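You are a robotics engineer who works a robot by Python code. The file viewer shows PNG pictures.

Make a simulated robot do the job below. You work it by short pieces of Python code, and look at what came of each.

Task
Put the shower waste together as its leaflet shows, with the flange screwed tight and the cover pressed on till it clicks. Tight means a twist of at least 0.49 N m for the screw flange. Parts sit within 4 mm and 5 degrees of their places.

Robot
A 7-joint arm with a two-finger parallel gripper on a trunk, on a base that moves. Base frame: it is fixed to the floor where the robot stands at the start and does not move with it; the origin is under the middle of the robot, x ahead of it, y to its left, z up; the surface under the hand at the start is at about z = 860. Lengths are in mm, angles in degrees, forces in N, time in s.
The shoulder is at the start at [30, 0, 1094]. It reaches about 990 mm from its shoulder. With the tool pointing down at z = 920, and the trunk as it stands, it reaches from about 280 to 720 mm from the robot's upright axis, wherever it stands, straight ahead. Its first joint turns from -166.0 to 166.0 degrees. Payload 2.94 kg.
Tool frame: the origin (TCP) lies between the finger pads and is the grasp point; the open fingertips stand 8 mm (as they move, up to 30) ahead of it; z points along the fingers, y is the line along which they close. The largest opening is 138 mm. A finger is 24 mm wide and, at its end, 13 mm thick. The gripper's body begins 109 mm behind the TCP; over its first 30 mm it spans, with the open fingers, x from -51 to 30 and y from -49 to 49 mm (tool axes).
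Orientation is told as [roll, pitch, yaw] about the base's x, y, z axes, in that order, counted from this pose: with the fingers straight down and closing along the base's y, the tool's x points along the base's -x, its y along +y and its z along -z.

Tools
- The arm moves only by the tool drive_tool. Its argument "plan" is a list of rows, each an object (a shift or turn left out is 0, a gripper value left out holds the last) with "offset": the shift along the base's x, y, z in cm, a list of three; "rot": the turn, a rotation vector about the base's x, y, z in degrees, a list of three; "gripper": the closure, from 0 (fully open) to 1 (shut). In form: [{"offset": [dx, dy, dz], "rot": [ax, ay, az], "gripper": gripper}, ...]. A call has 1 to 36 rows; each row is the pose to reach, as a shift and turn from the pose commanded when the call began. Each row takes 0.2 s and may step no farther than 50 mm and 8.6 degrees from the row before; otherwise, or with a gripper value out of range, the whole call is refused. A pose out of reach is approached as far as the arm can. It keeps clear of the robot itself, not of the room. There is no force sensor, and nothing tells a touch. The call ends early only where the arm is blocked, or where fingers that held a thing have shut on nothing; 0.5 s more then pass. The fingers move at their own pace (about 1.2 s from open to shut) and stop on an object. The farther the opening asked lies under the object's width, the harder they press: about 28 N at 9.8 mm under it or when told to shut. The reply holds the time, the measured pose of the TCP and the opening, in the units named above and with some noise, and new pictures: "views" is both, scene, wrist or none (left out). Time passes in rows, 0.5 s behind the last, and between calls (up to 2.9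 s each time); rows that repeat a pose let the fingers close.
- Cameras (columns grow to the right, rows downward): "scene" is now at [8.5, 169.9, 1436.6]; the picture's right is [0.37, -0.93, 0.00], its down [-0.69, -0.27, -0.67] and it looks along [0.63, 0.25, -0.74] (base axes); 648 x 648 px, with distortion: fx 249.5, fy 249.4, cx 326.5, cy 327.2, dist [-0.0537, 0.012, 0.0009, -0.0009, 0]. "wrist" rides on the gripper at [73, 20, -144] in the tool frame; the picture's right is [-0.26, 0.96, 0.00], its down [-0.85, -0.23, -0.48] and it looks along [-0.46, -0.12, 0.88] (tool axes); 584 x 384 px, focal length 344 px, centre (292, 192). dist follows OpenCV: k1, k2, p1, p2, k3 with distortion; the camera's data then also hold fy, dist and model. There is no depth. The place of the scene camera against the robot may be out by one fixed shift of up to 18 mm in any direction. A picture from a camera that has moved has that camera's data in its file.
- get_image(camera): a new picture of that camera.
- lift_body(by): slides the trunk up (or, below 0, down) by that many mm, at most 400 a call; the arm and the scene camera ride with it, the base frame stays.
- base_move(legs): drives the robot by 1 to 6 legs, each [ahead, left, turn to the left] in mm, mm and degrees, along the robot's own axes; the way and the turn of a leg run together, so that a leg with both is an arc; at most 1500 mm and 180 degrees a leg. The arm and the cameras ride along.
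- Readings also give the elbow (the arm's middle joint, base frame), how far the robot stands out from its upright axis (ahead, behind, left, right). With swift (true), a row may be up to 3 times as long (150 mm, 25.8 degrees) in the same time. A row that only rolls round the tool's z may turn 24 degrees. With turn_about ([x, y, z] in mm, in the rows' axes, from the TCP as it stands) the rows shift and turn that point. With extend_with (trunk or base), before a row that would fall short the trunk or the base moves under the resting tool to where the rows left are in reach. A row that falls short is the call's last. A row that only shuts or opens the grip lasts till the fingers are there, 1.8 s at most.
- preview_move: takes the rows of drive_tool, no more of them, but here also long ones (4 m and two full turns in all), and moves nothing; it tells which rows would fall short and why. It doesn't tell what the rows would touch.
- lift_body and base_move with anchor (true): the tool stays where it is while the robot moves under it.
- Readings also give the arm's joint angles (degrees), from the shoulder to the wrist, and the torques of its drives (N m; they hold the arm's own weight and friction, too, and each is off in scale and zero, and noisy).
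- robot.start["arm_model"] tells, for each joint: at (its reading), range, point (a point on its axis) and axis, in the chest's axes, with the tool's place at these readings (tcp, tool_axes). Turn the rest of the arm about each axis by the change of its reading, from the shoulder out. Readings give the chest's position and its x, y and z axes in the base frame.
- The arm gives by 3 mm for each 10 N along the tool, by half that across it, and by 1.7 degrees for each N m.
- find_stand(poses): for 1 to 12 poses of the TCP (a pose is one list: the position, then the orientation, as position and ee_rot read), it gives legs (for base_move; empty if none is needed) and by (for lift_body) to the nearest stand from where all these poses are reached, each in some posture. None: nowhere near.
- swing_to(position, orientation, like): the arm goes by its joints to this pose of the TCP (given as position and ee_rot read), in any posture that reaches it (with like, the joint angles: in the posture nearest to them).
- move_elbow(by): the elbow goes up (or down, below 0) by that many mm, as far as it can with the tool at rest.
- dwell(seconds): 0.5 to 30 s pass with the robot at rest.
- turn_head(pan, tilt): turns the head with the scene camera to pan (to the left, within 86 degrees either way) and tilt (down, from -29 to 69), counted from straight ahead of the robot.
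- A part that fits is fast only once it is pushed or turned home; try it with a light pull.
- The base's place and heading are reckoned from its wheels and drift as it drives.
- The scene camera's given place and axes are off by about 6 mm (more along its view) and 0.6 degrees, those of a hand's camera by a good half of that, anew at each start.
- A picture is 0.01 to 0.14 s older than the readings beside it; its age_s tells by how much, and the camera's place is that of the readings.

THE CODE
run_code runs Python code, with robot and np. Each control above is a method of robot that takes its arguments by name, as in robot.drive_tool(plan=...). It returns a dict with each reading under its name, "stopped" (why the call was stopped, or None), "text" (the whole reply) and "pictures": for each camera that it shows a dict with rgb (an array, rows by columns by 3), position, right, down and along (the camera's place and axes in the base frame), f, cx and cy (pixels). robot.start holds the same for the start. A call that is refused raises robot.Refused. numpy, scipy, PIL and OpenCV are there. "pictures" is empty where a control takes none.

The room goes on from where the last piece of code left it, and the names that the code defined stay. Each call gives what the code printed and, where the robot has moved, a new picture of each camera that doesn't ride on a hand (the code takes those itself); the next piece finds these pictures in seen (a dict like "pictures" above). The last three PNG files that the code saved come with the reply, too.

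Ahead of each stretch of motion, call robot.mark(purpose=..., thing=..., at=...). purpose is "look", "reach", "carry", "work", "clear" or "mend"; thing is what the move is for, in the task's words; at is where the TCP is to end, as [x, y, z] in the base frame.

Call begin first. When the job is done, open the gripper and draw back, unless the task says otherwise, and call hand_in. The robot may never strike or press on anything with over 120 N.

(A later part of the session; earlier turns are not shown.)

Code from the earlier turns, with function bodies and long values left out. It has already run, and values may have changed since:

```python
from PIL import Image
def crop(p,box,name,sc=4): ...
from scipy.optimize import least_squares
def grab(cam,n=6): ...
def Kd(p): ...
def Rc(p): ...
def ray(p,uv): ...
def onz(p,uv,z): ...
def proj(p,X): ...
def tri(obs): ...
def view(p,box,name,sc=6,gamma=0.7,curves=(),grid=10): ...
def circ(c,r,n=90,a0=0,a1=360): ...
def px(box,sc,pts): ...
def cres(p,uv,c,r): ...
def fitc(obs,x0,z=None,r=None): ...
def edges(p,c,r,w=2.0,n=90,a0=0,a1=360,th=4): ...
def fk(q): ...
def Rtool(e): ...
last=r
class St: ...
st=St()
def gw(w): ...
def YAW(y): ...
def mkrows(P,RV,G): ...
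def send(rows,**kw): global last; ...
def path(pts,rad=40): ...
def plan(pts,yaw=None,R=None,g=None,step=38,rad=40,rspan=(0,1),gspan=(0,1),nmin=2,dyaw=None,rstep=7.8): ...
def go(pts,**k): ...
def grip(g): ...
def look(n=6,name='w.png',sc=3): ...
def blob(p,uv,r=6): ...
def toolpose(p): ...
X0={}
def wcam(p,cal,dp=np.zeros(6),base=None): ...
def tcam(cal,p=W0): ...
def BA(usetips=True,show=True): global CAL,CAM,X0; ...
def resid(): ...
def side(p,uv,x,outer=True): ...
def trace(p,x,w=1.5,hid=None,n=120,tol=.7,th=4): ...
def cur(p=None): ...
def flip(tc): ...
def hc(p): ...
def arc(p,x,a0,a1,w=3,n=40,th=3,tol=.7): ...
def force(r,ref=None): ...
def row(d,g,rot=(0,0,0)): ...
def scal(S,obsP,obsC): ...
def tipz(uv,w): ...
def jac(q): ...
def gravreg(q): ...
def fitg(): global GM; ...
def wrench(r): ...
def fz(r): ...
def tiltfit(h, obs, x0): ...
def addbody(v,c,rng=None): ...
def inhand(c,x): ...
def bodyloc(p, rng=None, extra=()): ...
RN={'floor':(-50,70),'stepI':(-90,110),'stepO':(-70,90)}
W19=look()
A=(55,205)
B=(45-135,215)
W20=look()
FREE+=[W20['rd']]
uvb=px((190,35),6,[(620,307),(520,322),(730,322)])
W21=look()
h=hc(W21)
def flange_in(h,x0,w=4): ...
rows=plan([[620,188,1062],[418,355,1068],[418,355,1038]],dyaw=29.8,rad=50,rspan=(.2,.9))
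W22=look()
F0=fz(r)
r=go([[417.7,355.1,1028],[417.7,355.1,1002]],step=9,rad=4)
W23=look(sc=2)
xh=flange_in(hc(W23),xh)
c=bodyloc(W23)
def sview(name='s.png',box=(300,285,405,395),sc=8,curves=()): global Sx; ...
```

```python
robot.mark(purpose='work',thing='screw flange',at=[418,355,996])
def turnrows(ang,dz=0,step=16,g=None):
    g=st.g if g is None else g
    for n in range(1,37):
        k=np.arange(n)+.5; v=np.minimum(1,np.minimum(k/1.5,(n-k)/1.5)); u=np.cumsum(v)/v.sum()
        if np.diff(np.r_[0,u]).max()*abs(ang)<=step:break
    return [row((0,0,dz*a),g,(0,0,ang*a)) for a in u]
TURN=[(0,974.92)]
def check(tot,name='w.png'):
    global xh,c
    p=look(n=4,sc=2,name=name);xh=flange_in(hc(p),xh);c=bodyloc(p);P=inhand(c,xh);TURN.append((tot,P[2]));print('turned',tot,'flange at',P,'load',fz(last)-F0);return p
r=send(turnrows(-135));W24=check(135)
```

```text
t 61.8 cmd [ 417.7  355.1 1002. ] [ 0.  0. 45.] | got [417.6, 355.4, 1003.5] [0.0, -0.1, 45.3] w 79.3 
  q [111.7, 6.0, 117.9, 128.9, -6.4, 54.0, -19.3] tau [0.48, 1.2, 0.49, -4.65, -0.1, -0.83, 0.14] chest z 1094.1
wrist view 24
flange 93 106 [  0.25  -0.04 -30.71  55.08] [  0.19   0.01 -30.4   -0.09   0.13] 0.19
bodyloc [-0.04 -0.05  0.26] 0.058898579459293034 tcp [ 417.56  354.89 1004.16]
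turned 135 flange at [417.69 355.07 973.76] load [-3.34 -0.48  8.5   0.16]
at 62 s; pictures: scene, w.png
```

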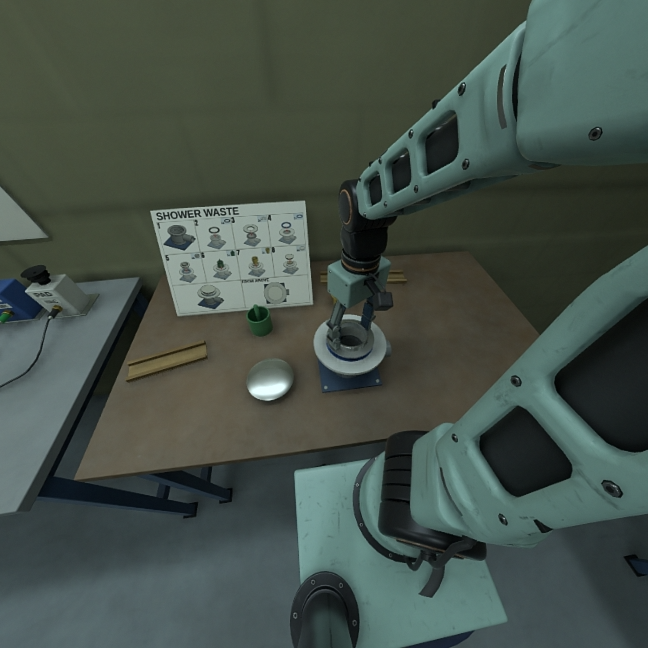

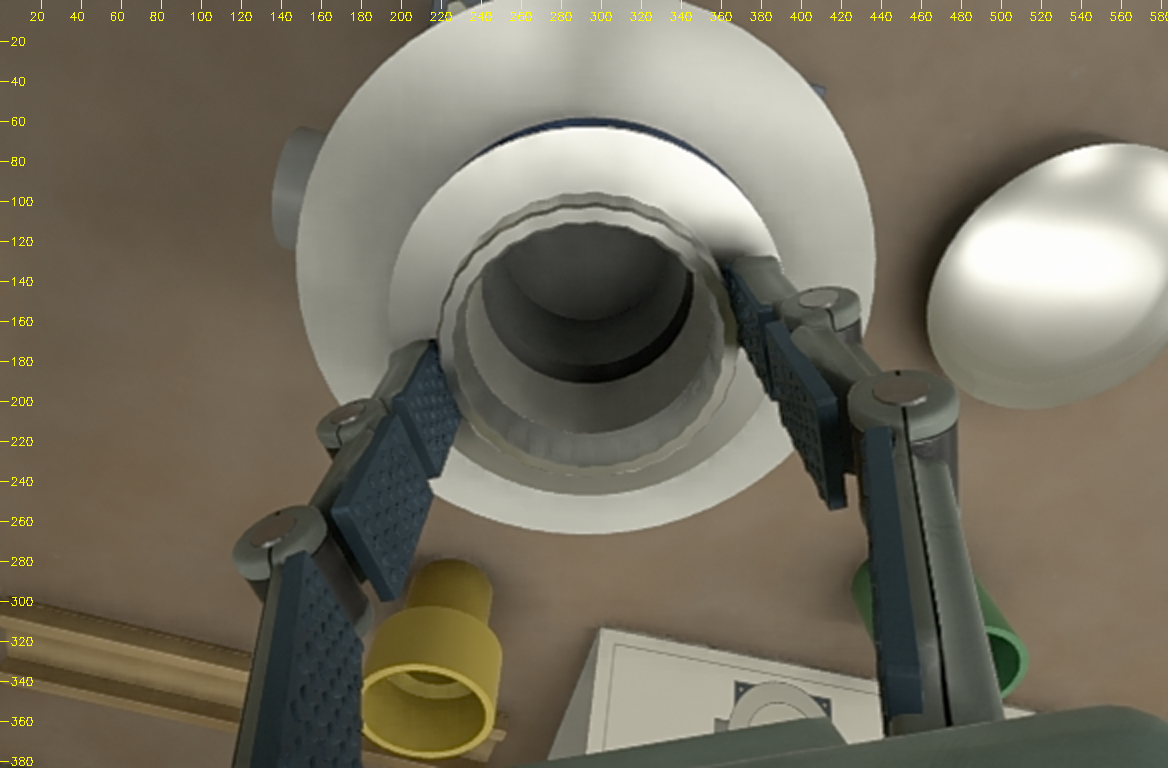

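```python
rows=turnrows(-175);print(len(rows),robot.preview_move(plan=rows)['text'])
r=send(rows);W25=check(310);sview();
```

```text
13 every row is in reach
t 64.7 cmd [ 417.7  355.1 1002. ] [   0.    0. -130.] | got [418.6, 355.1, 1003.0] [-0.1, -0.2, -129.6] w 79.3 
  q [117.9, 4.6, 123.6, 128.8, -4.9, 54.1, 154.0] tau [0.26, 3.74, 0.59, -5.35, 0.28, -0.03, 0.08] chest z 1093.6
wrist view 25
flange 93 89 [  0.27  -0.07 -30.81  55.08] [  0.2   -0.06 -30.4    0.06   0.21] 0.21
bodyloc [ 0.69 -0.6  -0.07] 0.05887071985486641 tcp [ 418.3   355.28 1002.72]
turned 310 flange at [418.02 355.11 972.32] load [-0.21 -0.5   1.37  0.16]
at 65 s; pictures: scene, w.png, s.png
```

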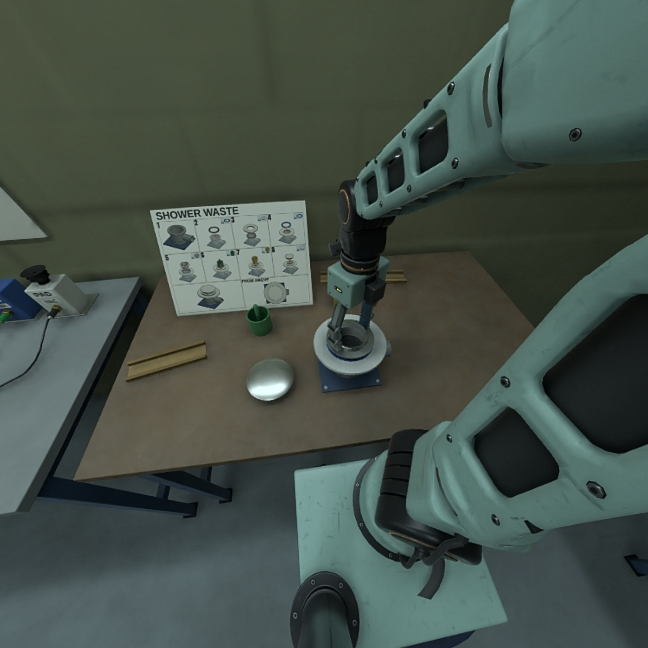

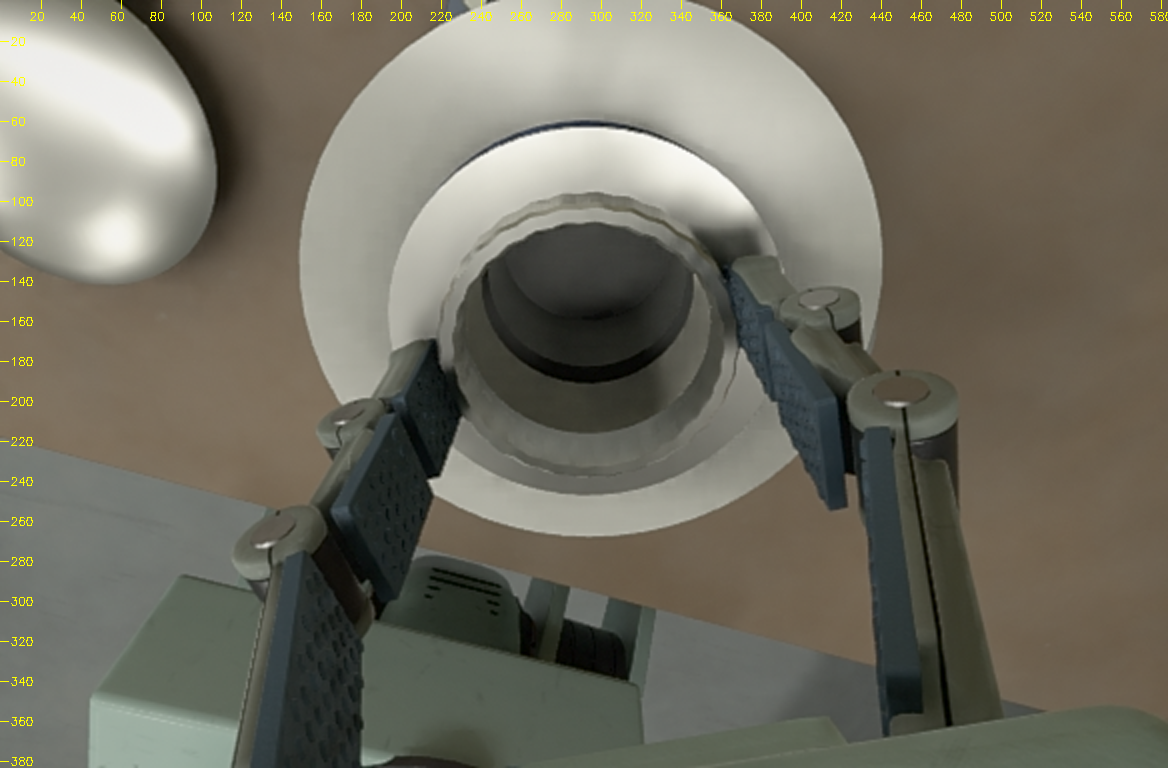

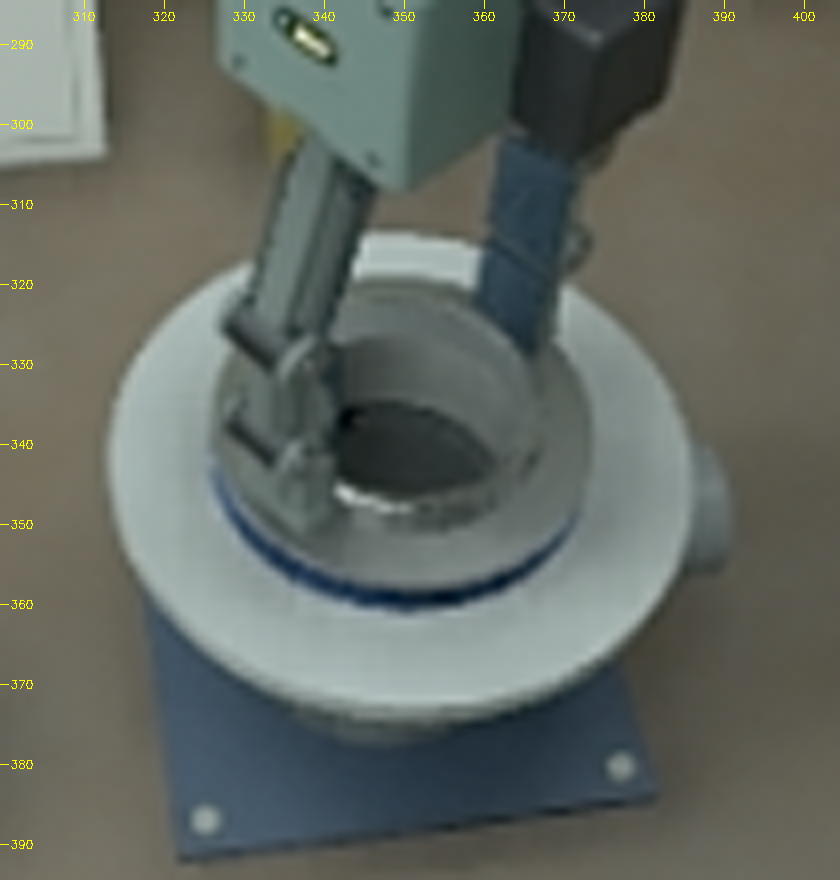

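```python
def rewind(ang,dz=0):
    rows=[row((0,0,0),gw(93))]+turnrows(ang,step=23,g=gw(93))
    if dz: rows+=[row((0,0,dz),gw(93),(0,0,ang))]
    rows+=[row((0,0,dz),gw(68),(0,0,ang))]
    t=robot.preview_move(plan=rows)['text'];assert 'every row' in t,t
    r=send(rows);print('load',fz(r));assert not r['stopped'] and 76<r['gripper_width']<82;return r
def stroke(ang,dz,step=18):
    rows=[row((0,0,dz),st.g,(0,0,-4))]+[row((0,0,dz),st.g,(0,0,-4+q['rot'][2])) for q in turnrows(-(ang-4),step=step)]
    return send(rows)
rewind(300)
r=stroke(300,-2.0);W26=check(610);sview();
```

```text
t 69.6 cmd [ 417.7  355.1 1002. ] [  0.   0. 170.] | got [418.9, 354.0, 1002.6] [0.2, -0.2, 170.0] w 79.3 
  q [75.1, 48.1, 106.2, 128.8, -47.5, 75.4, -100.2] tau [0.48, -9.76, 5.69, -3.72, -0.09, 0.29, 0.01] chest z 1094.0
load [-0.55  1.06 -1.46  0.02]
t 73.9 cmd [ 417.7  355.1 1000. ] [   0.    0. -130.] | got [417.9, 354.7, 1000.4] [0.1, 0.0, -129.7] w 78.9 
  q [118.0, 4.3, 123.4, 129.5, -4.6, 53.0, 153.7] tau [0.87, 3.58, -0.12, -5.92, -0.93, -0.07, 0.1] chest z 1094.1
wrist view 26
flange 86 93 [ -0.18  -0.1  -29.26  55.08] [ -0.24  -0.07 -28.93  -0.07   0.11] 0.18
bodyloc [ 0.51 -0.16 -0.56] 0.06267819721532286 tcp [417.89 354.92 998.96]
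turned 610 flange at [418.03 355.12 970.03] load [-1.83  3.12 -0.17  0.02]
at 74 s; pictures: scene, w.png, s.png
```

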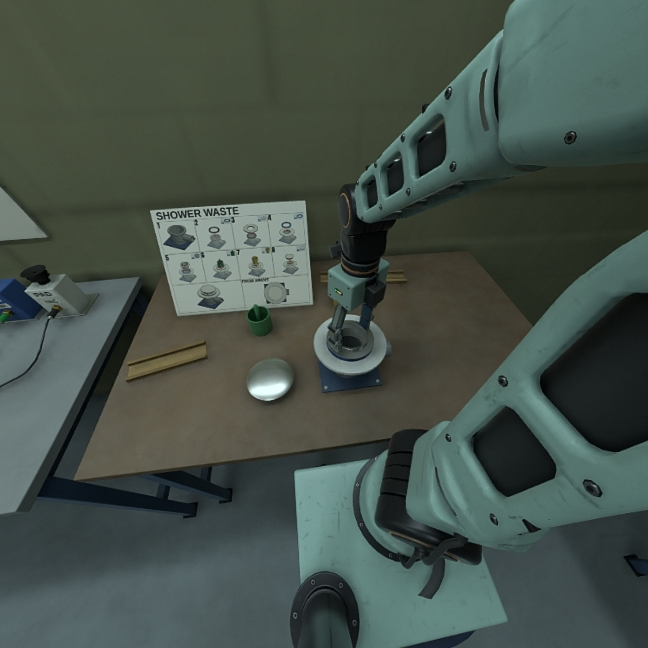

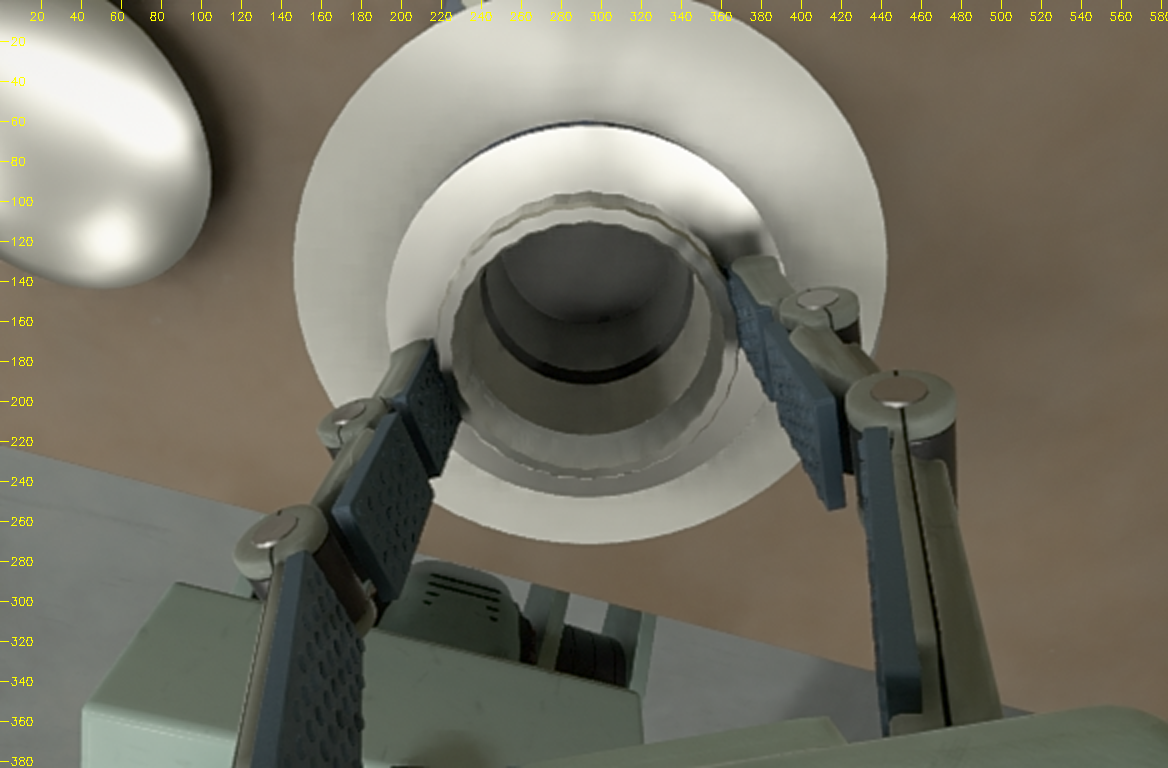

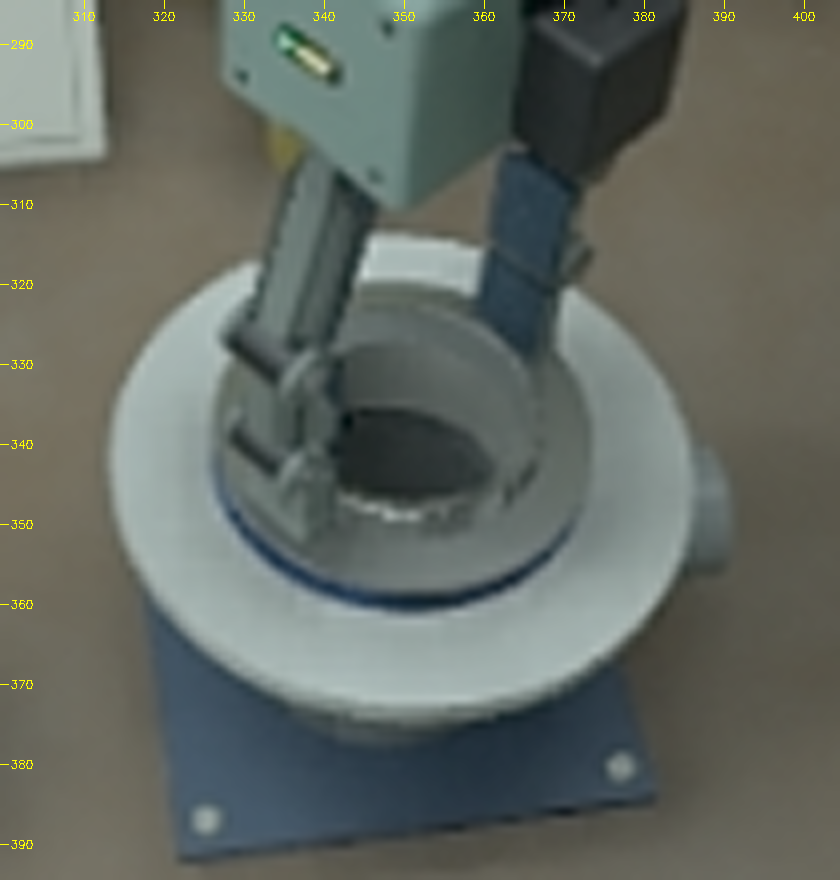

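```python
und={12:px(A,6,[(335,102),(450,114),(600,178),(700,240)]),13:px(B,6,[(1130,112),(1290,135),(1420,190),(1520,250)])}
print('disc underside',least_squares(lambda z:np.concatenate([cres(CAM[v],uv,np.r_[X0['disc'][:2],z],55.08) for v,uv in und.items()]),[891.]).x,'top',X0['disc'][2])
top={12:px(A,6,[(335,121),(450,132),(600,198),(680,252)]),13:px(B,6,[(1130,129),(1290,153),(1420,210),(1520,274)])}
print('disc top',least_squares(lambda z:np.concatenate([cres(CAM[v],uv,np.r_[X0['disc'][:2],z],55.08) for v,uv in top.items()]),[891.]).x)
c19=bodyloc(W19,RN);x=np.array([418,355,962,55.02]);print('blue',fitc([(c19,trace(c19,x,w=3,hid='o'))],x,r=55.02))
rewind(240)
r=stroke(240,-1.8);W27=check(850);sview();
```

```text
disc underside [891.42] top 895.0471717543991
disc top [895.33]
bodyloc [-0.31 -0.51  0.22] 0.08313940227202701 tcp [ 418.17  355.01 1020.44]
blue (array([417.45, 355.43, 961.38,  55.02]), np.float64(0.08575442267647965))
t 77.8 cmd [ 417.7  355.1 1000. ] [  0.   0. 110.] | got [417.0, 353.9, 998.2] [-0.1, 0.1, 110.0] w 79.8 
  q [83.2, 29.3, 102.4, 129.6, -33.1, 61.6, -56.1] tau [0.4, -6.34, 4.22, -4.54, -0.17, -0.24, 0.07] chest z 1094.5
load [-0.76 -0.4  -0.57  0.01]
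t 81.4 cmd [417.7 355.1 998.2] [   0.    0. -130.] | got [418.2, 355.0, 996.7] [0.0, 0.2, -130.0] w 79.8 
  q [120.4, 3.9, 125.4, 129.6, -3.8, 52.5, 153.1] tau [1.24, 4.24, -0.81, -5.43, -1.06, 0.37, -0.03] chest z 1093.8
wrist view 27
flange 87 97 [  1.14   0.   -29.6   55.08] [  1.1   -0.03 -29.58   0.09  -0.27] 0.18
bodyloc [0.54 0.02 0.44] 0.058199244604419026 tcp [418.7  355.85 997.44]
turned 850 flange at [418.02 355.15 967.86] load [-0.5   5.06 -1.28 -0.04]
at 81 s; pictures: scene, w.png, s.png
```

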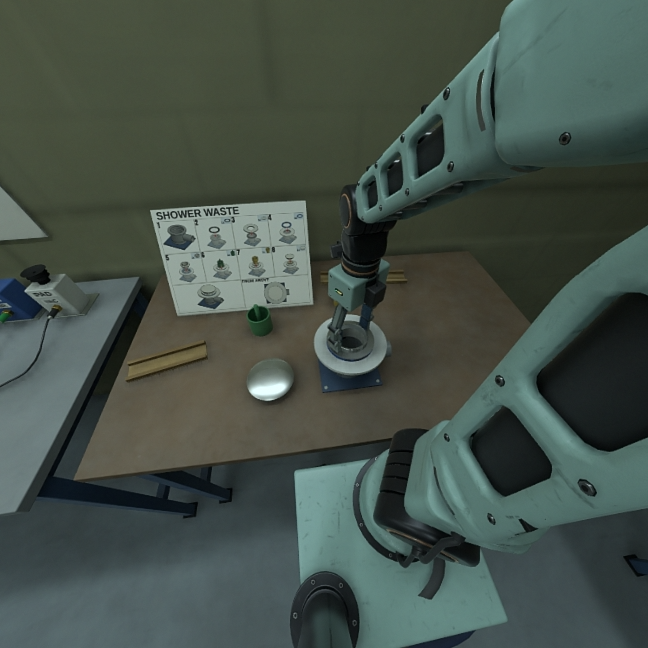

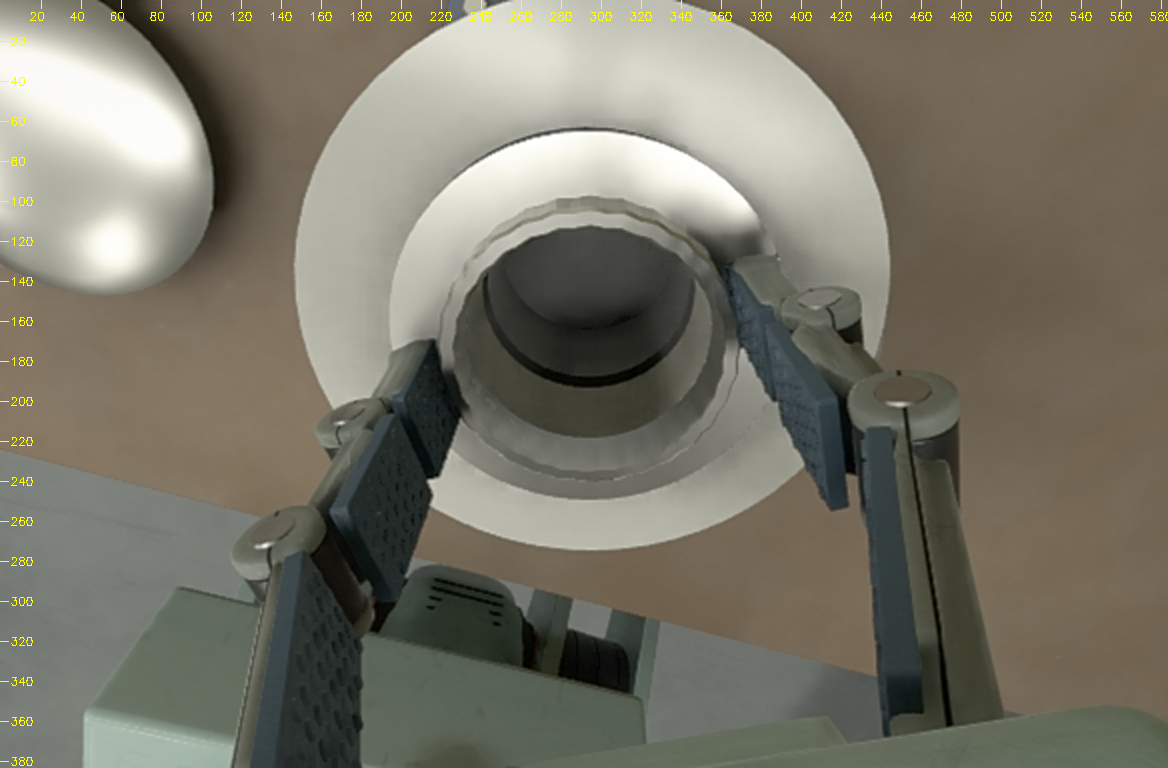

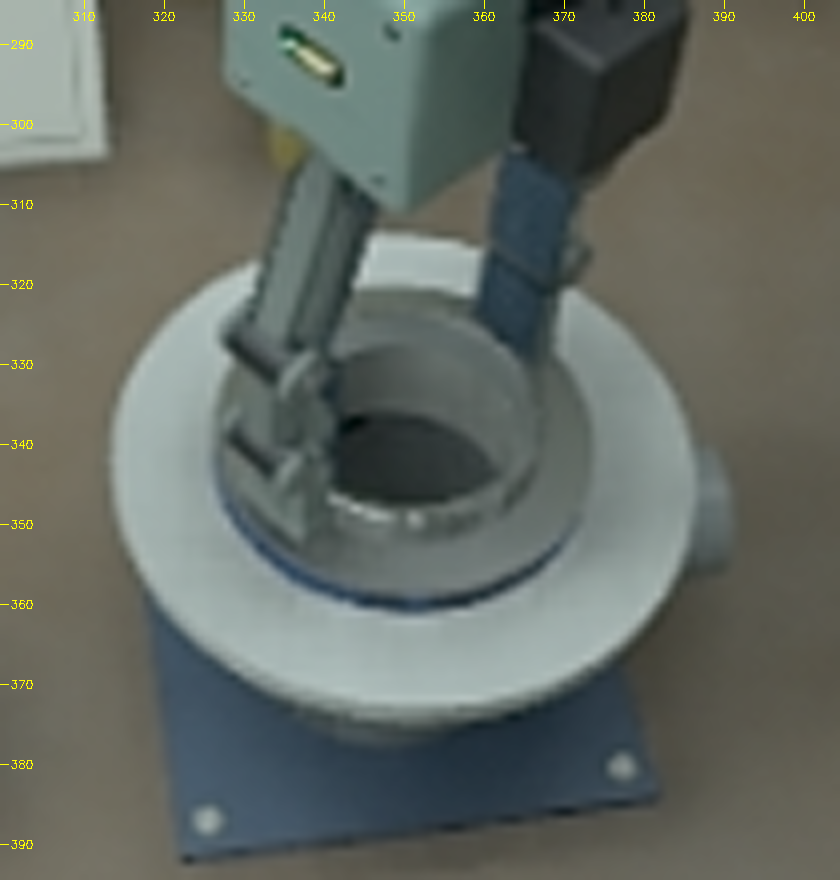

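```python
def rewind(ang,w=68,dz=0):
    rows=[row((0,0,dz),gw(93))]+[row((0,0,dz),gw(93),q['rot']) for q in turnrows(ang,step=23)]
    rows+=[row((0,0,dz),gw(w),(0,0,ang))]
    t=robot.preview_move(plan=rows)['text'];assert 'every row' in t,t
    r=send(rows);print('load',fz(r),r['elbow']);assert not r['stopped'] and 76<r['gripper_width']<82;return r
rewind(335,w=72,dz=.6)
r=stroke(205,-1.8);tot=1055;W28=check(tot)
```

```text
t 86.5 cmd [417.7 355.1 998.8] [   0.    0. -155.] | got [419.8, 354.6, 999.1] [-0.1, -0.1, -154.8] w 80.0 
  q [72.9, 54.3, 107.4, 129.3, -51.8, 79.5, -131.1] tau [0.16, -12.79, 6.14, -3.55, -0.57, 0.86, 0.11] chest z 1093.9
load [-1.3   3.27 -2.82  0.05] [298.7, 26.5, 1314.3]
t 89.6 cmd [417.7 355.1 997. ] [0. 0. 0.] | got [417.0, 355.2, 995.9] [0.4, 0.3, -0.3] w 80.0 
  q [103.2, 6.3, 109.5, 129.7, -7.0, 52.8, 26.6] tau [1.39, 0.07, -0.07, -5.86, -0.72, -0.94, 0.02] chest z 1093.9
wrist view 28
flange 96 92 [  1.07  -0.16 -29.88  55.08] [  1.07  -0.04 -30.04  -0.4   -0.25] 0.19
bodyloc [0.58 0.37 0.52] 0.045121876905040575 tcp [416.96 355.12 996.03]
turned 1055 flange at [417.84 355.22 965.99] load [-5.24  1.72  5.8   0.04]
at 90 s; pictures: scene, w.png
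```

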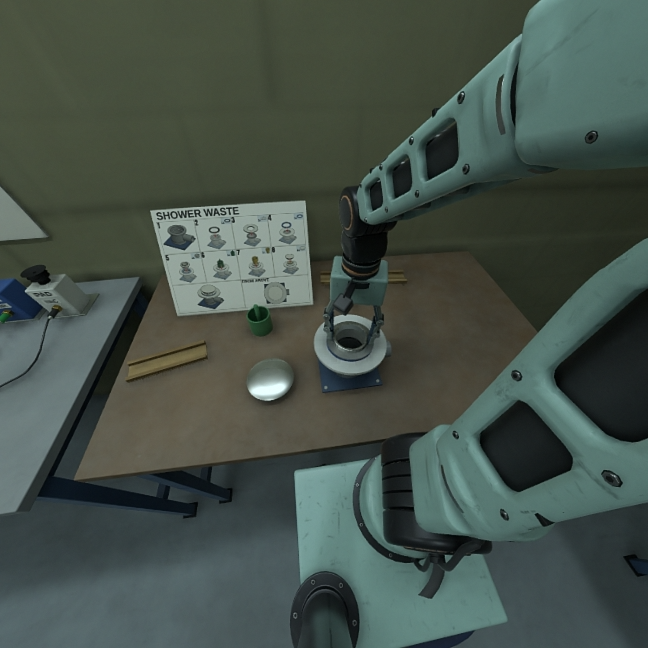

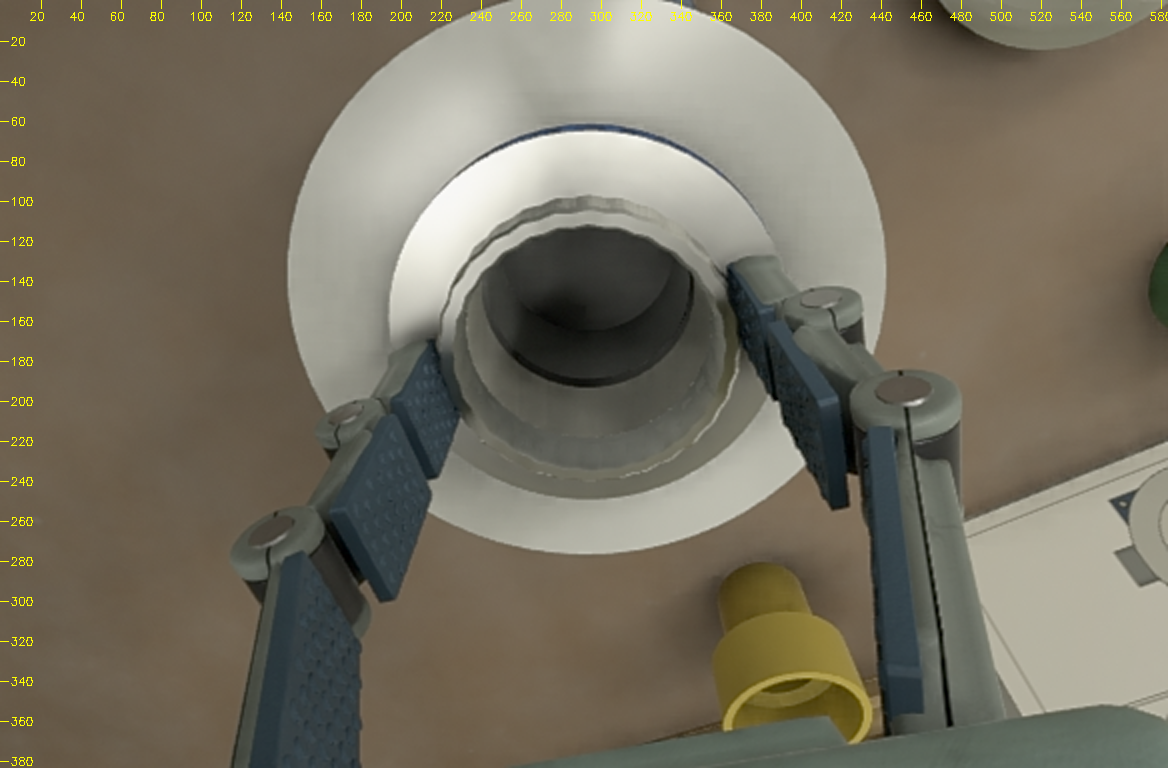

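```python
for i in range(5):
    r=send([row((0,0,-.2),st.g,(0,0,-8)),row((0,0,-.2),st.g,(0,0,-17)),row((0,0,-.2),st.g,(0,0,-25))]);tot+=25
    t7=r['joint torques'][6];print(tot,'torque',t7,fz(r))
    if abs(t7)>.25 or r['stopped'] or r['joint angles'][6]>140:break
W29=check(tot);sview();
```

```text
t 90.6 cmd [417.7 355.1 996.8] [  0.   0. -25.] | got [417.0, 355.6, 995.6] [0.1, 0.1, -25.0] w 80.0 
  q [108.2, 5.4, 114.1, 129.8, -6.0, 52.6, 50.5] tau [0.98, 1.89, -0.29, -5.11, -0.89, -0.32, 0.37] chest z 1093.7
1080 torque 0.37 [-2.48  3.21 -0.16  0.22]
wrist view 29
flange 89 71 [  1.08  -0.17 -30.04  55.08] [  1.02  -0.12 -30.11  -0.27  -0.25] 0.19
bodyloc [ 0.1  -0.04  0.02] 0.05869346264454501 tcp [417.04 355.63 995.78]
turned 1080 flange at [417.87 355.17 965.67] load [-2.98  3.02  4.26  0.25]
at 91 s; pictures: scene, w.png, s.png
```

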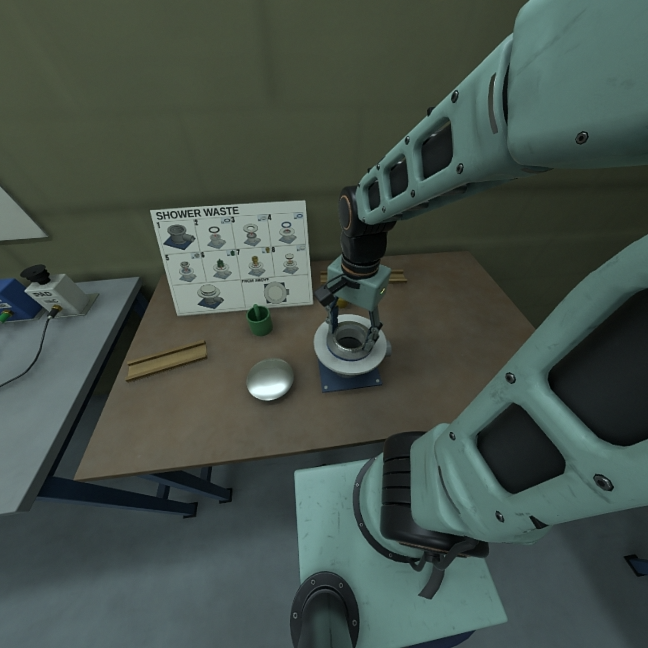

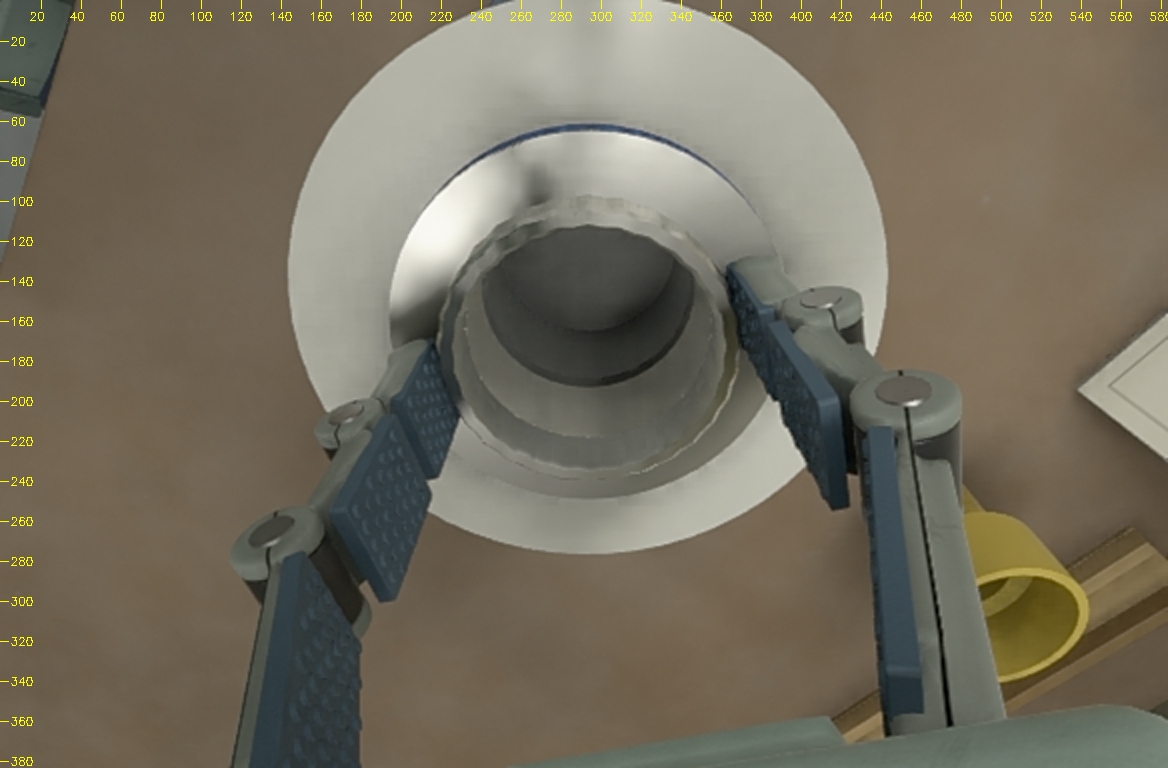

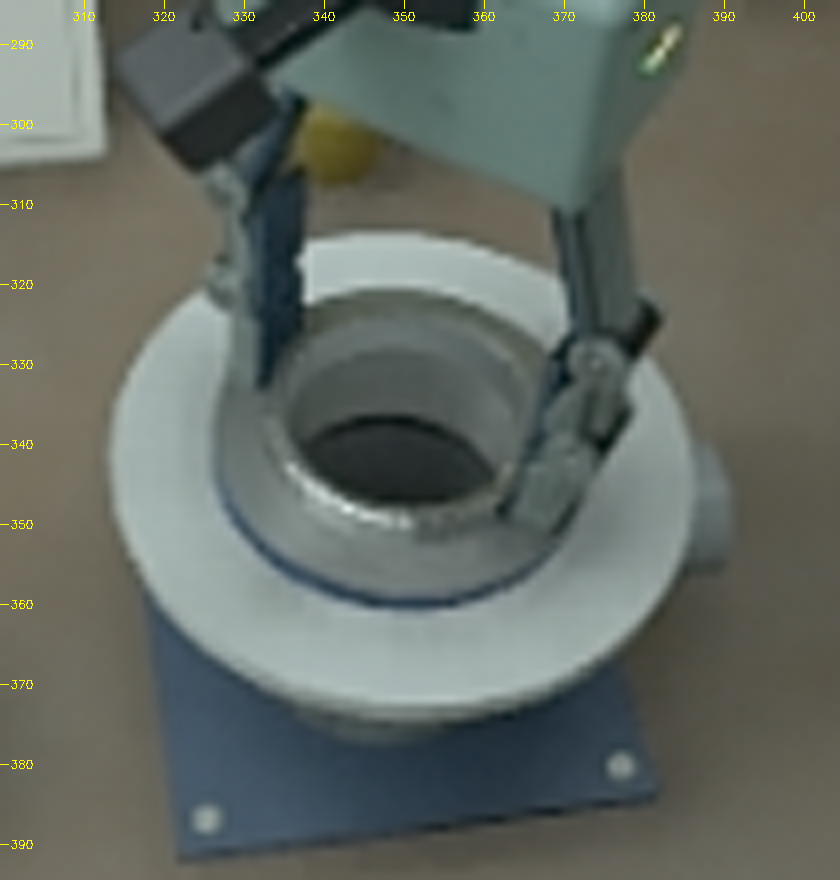

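```python
for i in range(6):
    r=send([row((0,0,0),st.g,(0,0,-4)),row((0,0,0),st.g,(0,0,-8))]);tot+=8
    t7=r['joint torques'][6];print(tot,'torque',t7,fz(r))
    if abs(t7)>.78 or r['stopped']:break
W30=check(tot)
a=view(W29,(205,85,385,250),None,4,gamma=1);b=view(W30,(205,85,385,250),None,4,gamma=1);Image.fromarray(np.hstack([a,b])).save('c.png')
```

```text
t 91.2 cmd [417.7 355.1 996.8] [  0.   0. -33.] | got [417.6, 355.2, 994.0] [-0.1, 0.1, -32.3] w 80.0 
  q [108.5, 5.0, 114.3, 129.6, -5.8, 52.7, 57.5] tau [1.03, 2.09, -0.38, -5.4, -0.47, 0.65, 0.32] chest z 1093.7
1088 torque 0.32 [ 1.07  3.74 -6.44  0.29]
t 92.1 cmd [417.7 355.1 996.8] [  0.   0. -41.] | got [418.4, 355.6, 995.7] [0.0, -0.1, -40.7] w 78.8 
  q [109.1, 5.4, 115.1, 129.7, -6.1, 52.7, 66.4] tau [0.7, 1.47, -0.2, -5.12, -0.24, 0.45, 0.14] chest z 1093.8
1096 torque 0.14 [ 0.8   2.77 -4.35  0.18]
t 93.1 cmd [417.7 355.1 996.8] [  0.   0. -49.] | got [418.7, 355.2, 995.8] [0.2, -0.1, -47.7] w 78.8 
  q [109.5, 5.4, 115.4, 129.7, -6.0, 52.6, 73.1] tau [1.19, 2.4, -0.2, -4.39, -0.14, 0.43, 0.67] chest z 1093.8
1104 torque 0.67 [ 1.07  2.66 -2.33  0.58]
t 93.9 cmd [417.7 355.1 996.8] [  0.   0. -57.] | got [418.3, 354.8, 995.8] [0.2, 0.0, -56.2] w 79.9 
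  q [113.1, 4.7, 118.6, 129.9, -5.1, 52.2, 80.5] tau [0.72, 3.34, 0.14, -4.98, 0.36, 0.26, 0.53] chest z 1095.0
1112 torque 0.53 [ 1.41  0.8  -3.91  0.53]
t 94.9 cmd [417.7 355.1 996.8] [  0.   0. -65.] | got [418.4, 354.4, 996.0] [0.2, 0.0, -64.7] w 79.2 
  q [113.4, 4.7, 118.9, 129.9, -5.2, 52.3, 89.2] tau [-0.02, 3.82, 0.71, -4.85, 0.05, -0.03, 0.21] chest z 1094.9
1120 torque 0.21 [ 0.54  0.18 -2.21  0.14]
t 95.7 cmd [417.7 355.1 996.8] [  0.   0. -73.] | got [418.3, 354.0, 996.7] [0.1, 0.0, -71.9] w 79.2 
  q [113.5, 4.3, 118.8, 129.7, -4.9, 52.5, 96.0] tau [0.77, 3.41, 0.22, -5.96, 0.59, -0.53, 0.64] chest z 1094.9
1128 torque 0.64 [-1.21 -1.11 -2.62  0.67]
wrist view 30
flange 61 104 [ -0.96  -0.18 -31.    55.08] [ -1.09  -0.16 -30.85  -0.19  -0.16] 0.23
bodyloc [ 0.76 -0.42  0.34] 0.07528543438950118 tcp [418.4  354.12 996.72]
turned 1128 flange at [417.92 355.12 965.87] load [-1.7  -1.3   1.81  0.7 ]
at 96 s; pictures: scene, w.png, c.png
```

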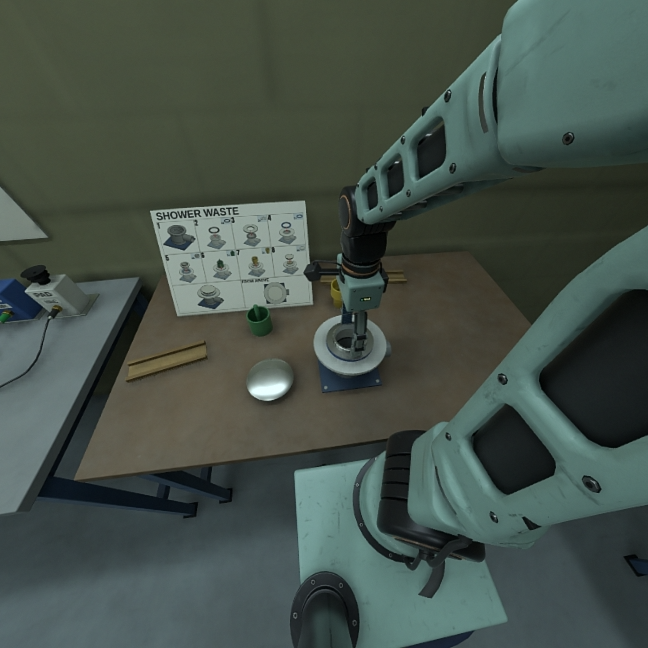

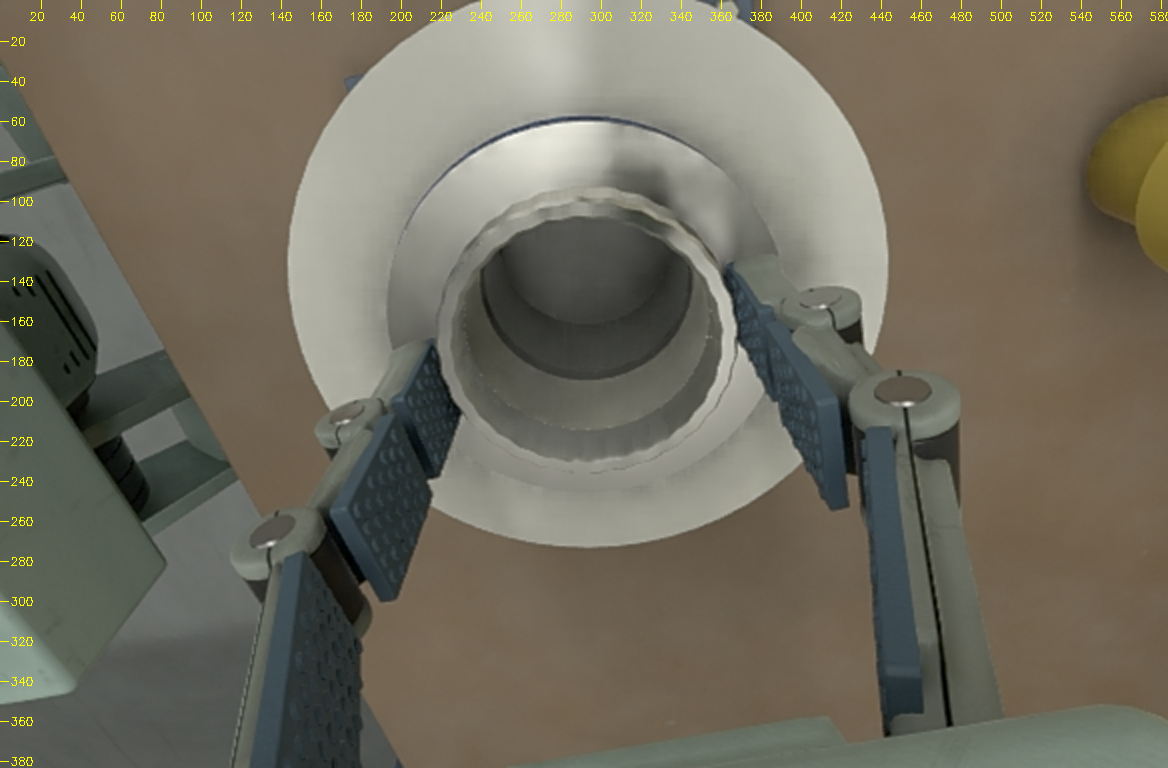

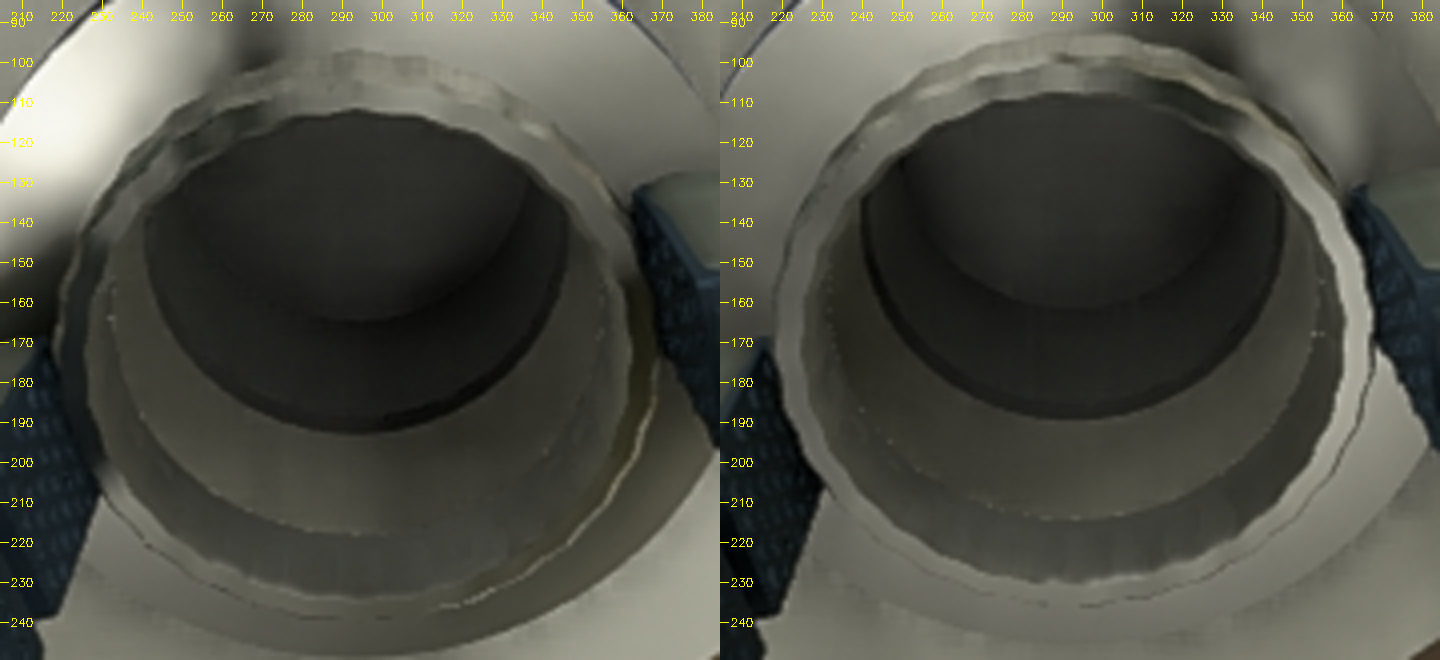

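```python
def lobes(p,N=None):
    h=hc(p);x=flange_in(h,[0,0,-30.3]);cc=np.r_[x[:2],x[2]+12.07]
    uv=edges(h,cc,35.31,w=2.5,n=720,th=4);X=onz(h,uv,cc[2]);d=X[:,:2]-cc[:2];rr=np.linalg.norm(d,axis=1);a=np.arctan2(d[:,1],d[:,0]);m=np.abs(rr-35.3)<.9;rr=rr[m];a=a[m]
    def fit(n):
        A=np.c_[np.cos(n*a),np.sin(n*a),np.ones(len(a)),np.cos(a),np.sin(a),np.cos(2*a),np.sin(2*a)];s=np.linalg.lstsq(A,rr,rcond=None)[0];return np.hypot(*s[:2]),np.degrees(np.arctan2(s[1],s[0]))/n
    if N is None:N=max(range(8,50),key=lambda n:fit(n)[0])
    amp,ph=fit(N);Rt=cur(p)['Rt'];yaw=np.degrees(np.arctan2(-Rt[1,0],-Rt[0,0]))
    print('   lobes',N,'amp %.2f hand phase %.1f world phase %.1f yaw %.1f'%(amp,ph%(360/N),(ph+yaw)%(360/N),yaw));return N
for p in (W22,W23,W24,W25,W26,W27,W28,W29,W30):NL=lobes(p)
```

```text
flange 93 110 [  0.09  -0.08 -30.76  55.08] [  0.08  -0.06 -30.68  -0.05  -0.06] 0.18
   lobes 30 amp 0.21 hand phase 6.3 world phase 6.2 yaw 179.9
flange 94 105 [  0.15  -0.12 -30.98  55.08] [  0.13  -0.05 -30.74  -0.26   0.14] 0.18
   lobes 30 amp 0.20 hand phase 6.3 world phase 6.1 yaw 179.8
flange 94 106 [  0.25  -0.03 -30.73  55.08] [  0.2    0.02 -30.43  -0.06   0.11] 0.21
   lobes 30 amp 0.18 hand phase 5.9 world phase 3.1 yaw 45.3
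flange 93 89 [  0.26  -0.06 -30.8   55.08] [  0.19  -0.06 -30.4    0.05   0.21] 0.22
   lobes 30 amp 0.20 hand phase 5.7 world phase 8.1 yaw -129.6
flange 87 93 [ -0.17  -0.1  -29.25  55.08] [ -0.23  -0.07 -28.94  -0.07   0.09] 0.18
   lobes 30 amp 0.20 hand phase 8.6 world phase 10.8 yaw -129.7
flange 85 97 [  1.14   0.01 -29.61  55.08] [  1.1   -0.03 -29.59   0.07  -0.26] 0.2
   lobes 30 amp 0.20 hand phase 8.5 world phase 10.5 yaw -130.0
flange 93 92 [  1.08  -0.16 -29.9   55.08] [  1.09  -0.05 -30.09  -0.41  -0.3 ] 0.18
   lobes 30 amp 0.18 hand phase 9.1 world phase 8.9 yaw -0.3
flange 88 72 [  1.07  -0.15 -30.02  55.08] [  1.03  -0.1  -30.1   -0.34  -0.25] 0.19
   lobes 30 amp 0.18 hand phase 9.6 world phase 8.6 yaw -25.0
flange 76 105 [ -1.03  -0.19 -31.07  55.08] [ -1.07  -0.17 -30.95  -0.22  -0.17] 0.18
   lobes 30 amp 0.19 hand phase 0.8 world phase 0.8 yaw -71.9
at 96 s; pictures: none, as the robot has not moved
```

```python
r=send([row((0,0,0),1.0),row((0,0,-.5),1.0,(0,0,-2)),row((0,0,-.8),1.0,(0,0,-4))]);print(r['joint torques'][6],fz(r))
p=look(n=4,name=None);lobes(p,30)
if r['joint torques'][6]<.85:
    r=send([row((0,0,0),1.0,(0,0,-2)),row((0,0,0),1.0,(0,0,-4))]);print(r['joint torques'][6],fz(r))
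    p=look(n=4,name=None);lobes(p,30)
view(p,(0,0,584,384),'w.png',2);
```

```text
t 96.7 cmd [417.7 355.1 996. ] [  0.   0. -77.] | got [418.1, 354.2, 996.6] [0.0, -0.2, -75.1] w 79.2 
  q [113.4, 4.4, 119.0, 129.8, -5.1, 52.4, 99.5] tau [1.04, 3.32, 0.32, -4.17, 0.72, 0.0, 1.05] chest z 1095.0
1.05 [ 0.93 -0.8   0.09  0.97]
wrist view 31
flange 80 108 [ -0.8   -0.12 -31.09  55.08] [ -0.84  -0.11 -30.87  -0.29  -0.04] 0.2
   lobes 30 amp 0.20 hand phase 1.8 world phase 10.7 yaw -75.1
at 97 s; pictures: scene, w.png
```

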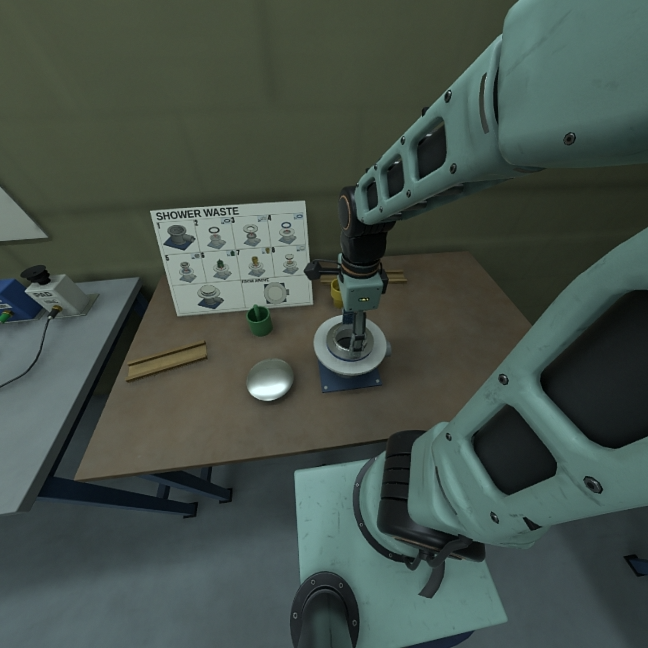

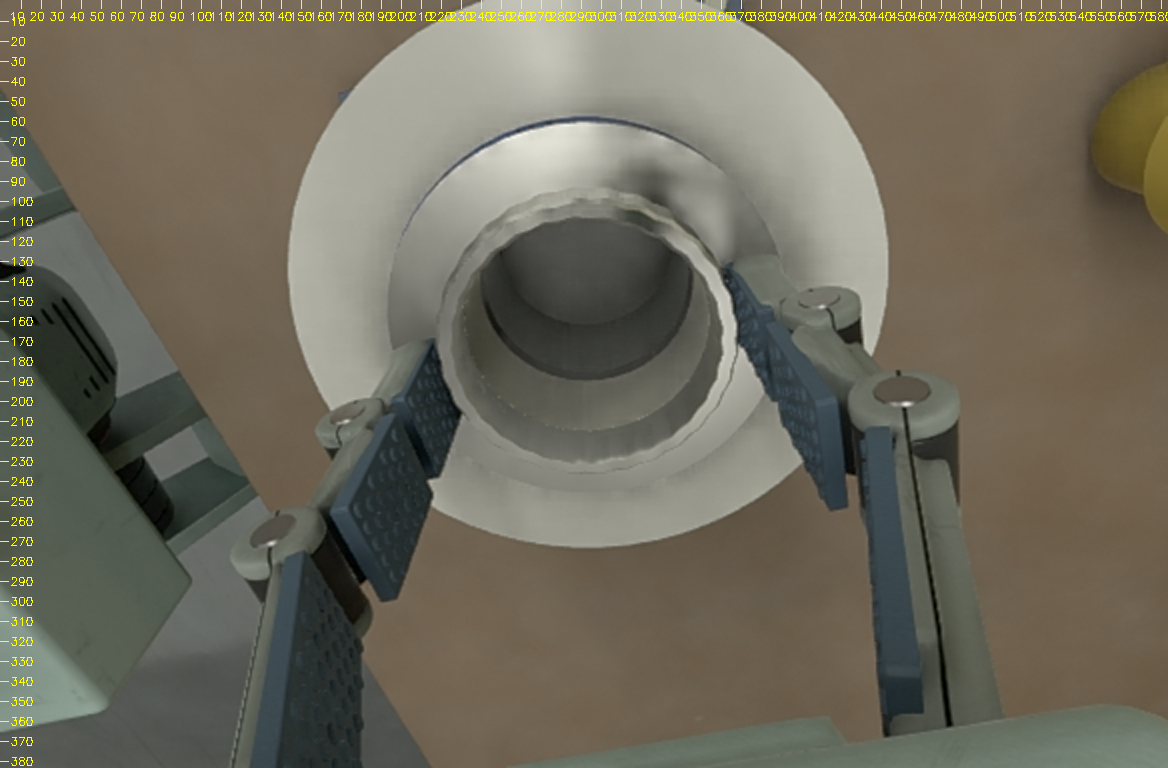

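```python
robot.mark(purpose='clear',thing='screw flange',at=[418,355,1040])
send([row((0,0,0),gw(93)),row((0,0,8),gw(93)),row((0,0,24),gw(93),(0,0,3)),row((0,0,39),gw(93),(0,0,8)),row((0,0,45),gw(93),(0,0,12))])
FREE.append(last);W32=look(name='a.png',sc=2)
robot.mark(purpose='reach',thing='green cup',at=[502,613,963])
rows=plan([[498,603,1040],[501.9,612.9,1000]],yaw=10,g=gw(32),gspan=(.15,.8),rspan=(0,.92),rad=40,rstep=8.5)
t=robot.preview_move(plan=rows)['text'];print(len(rows),t);assert 'every row' in t
r=send(rows);FREE.append(r);fitg();W33=look()
```

```text
t 98.6 cmd [ 417.7  355.1 1041. ] [  0.   0. -65.] | got [417.1, 352.4, 1040.5] [0.2, -0.1, -64.9] w 92.8 
  q [113.9, 11.9, 123.5, 125.6, -11.4, 61.3, 96.5] tau [-0.68, 1.51, 1.25, -5.08, 0.14, -0.11, 0.02] chest z 1094.7
wrist view 32
13 every row is in reach
t 101.6 cmd [ 501.9  612.9 1000. ] [ 0.  0. 10.] | got [503.2, 611.0, 998.5] [0.0, -0.1, 10.0] w 32.0 
  q [115.8, -39.4, 124.0, 88.1, 33.9, 70.6, 8.7] tau [-0.73, 19.47, -4.65, -4.76, 0.03, -0.03, 0.06] chest z 1093.3
[ 22.9  -63.38  89.61  41.62  -0.23  -0.6    0.21   3.23   0.03   0.02   0.01] [0.31 0.46 0.45 0.28 0.08 0.11 0.04]
wrist view 33
at 102 s; pictures: scene, a.png, w.png
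```

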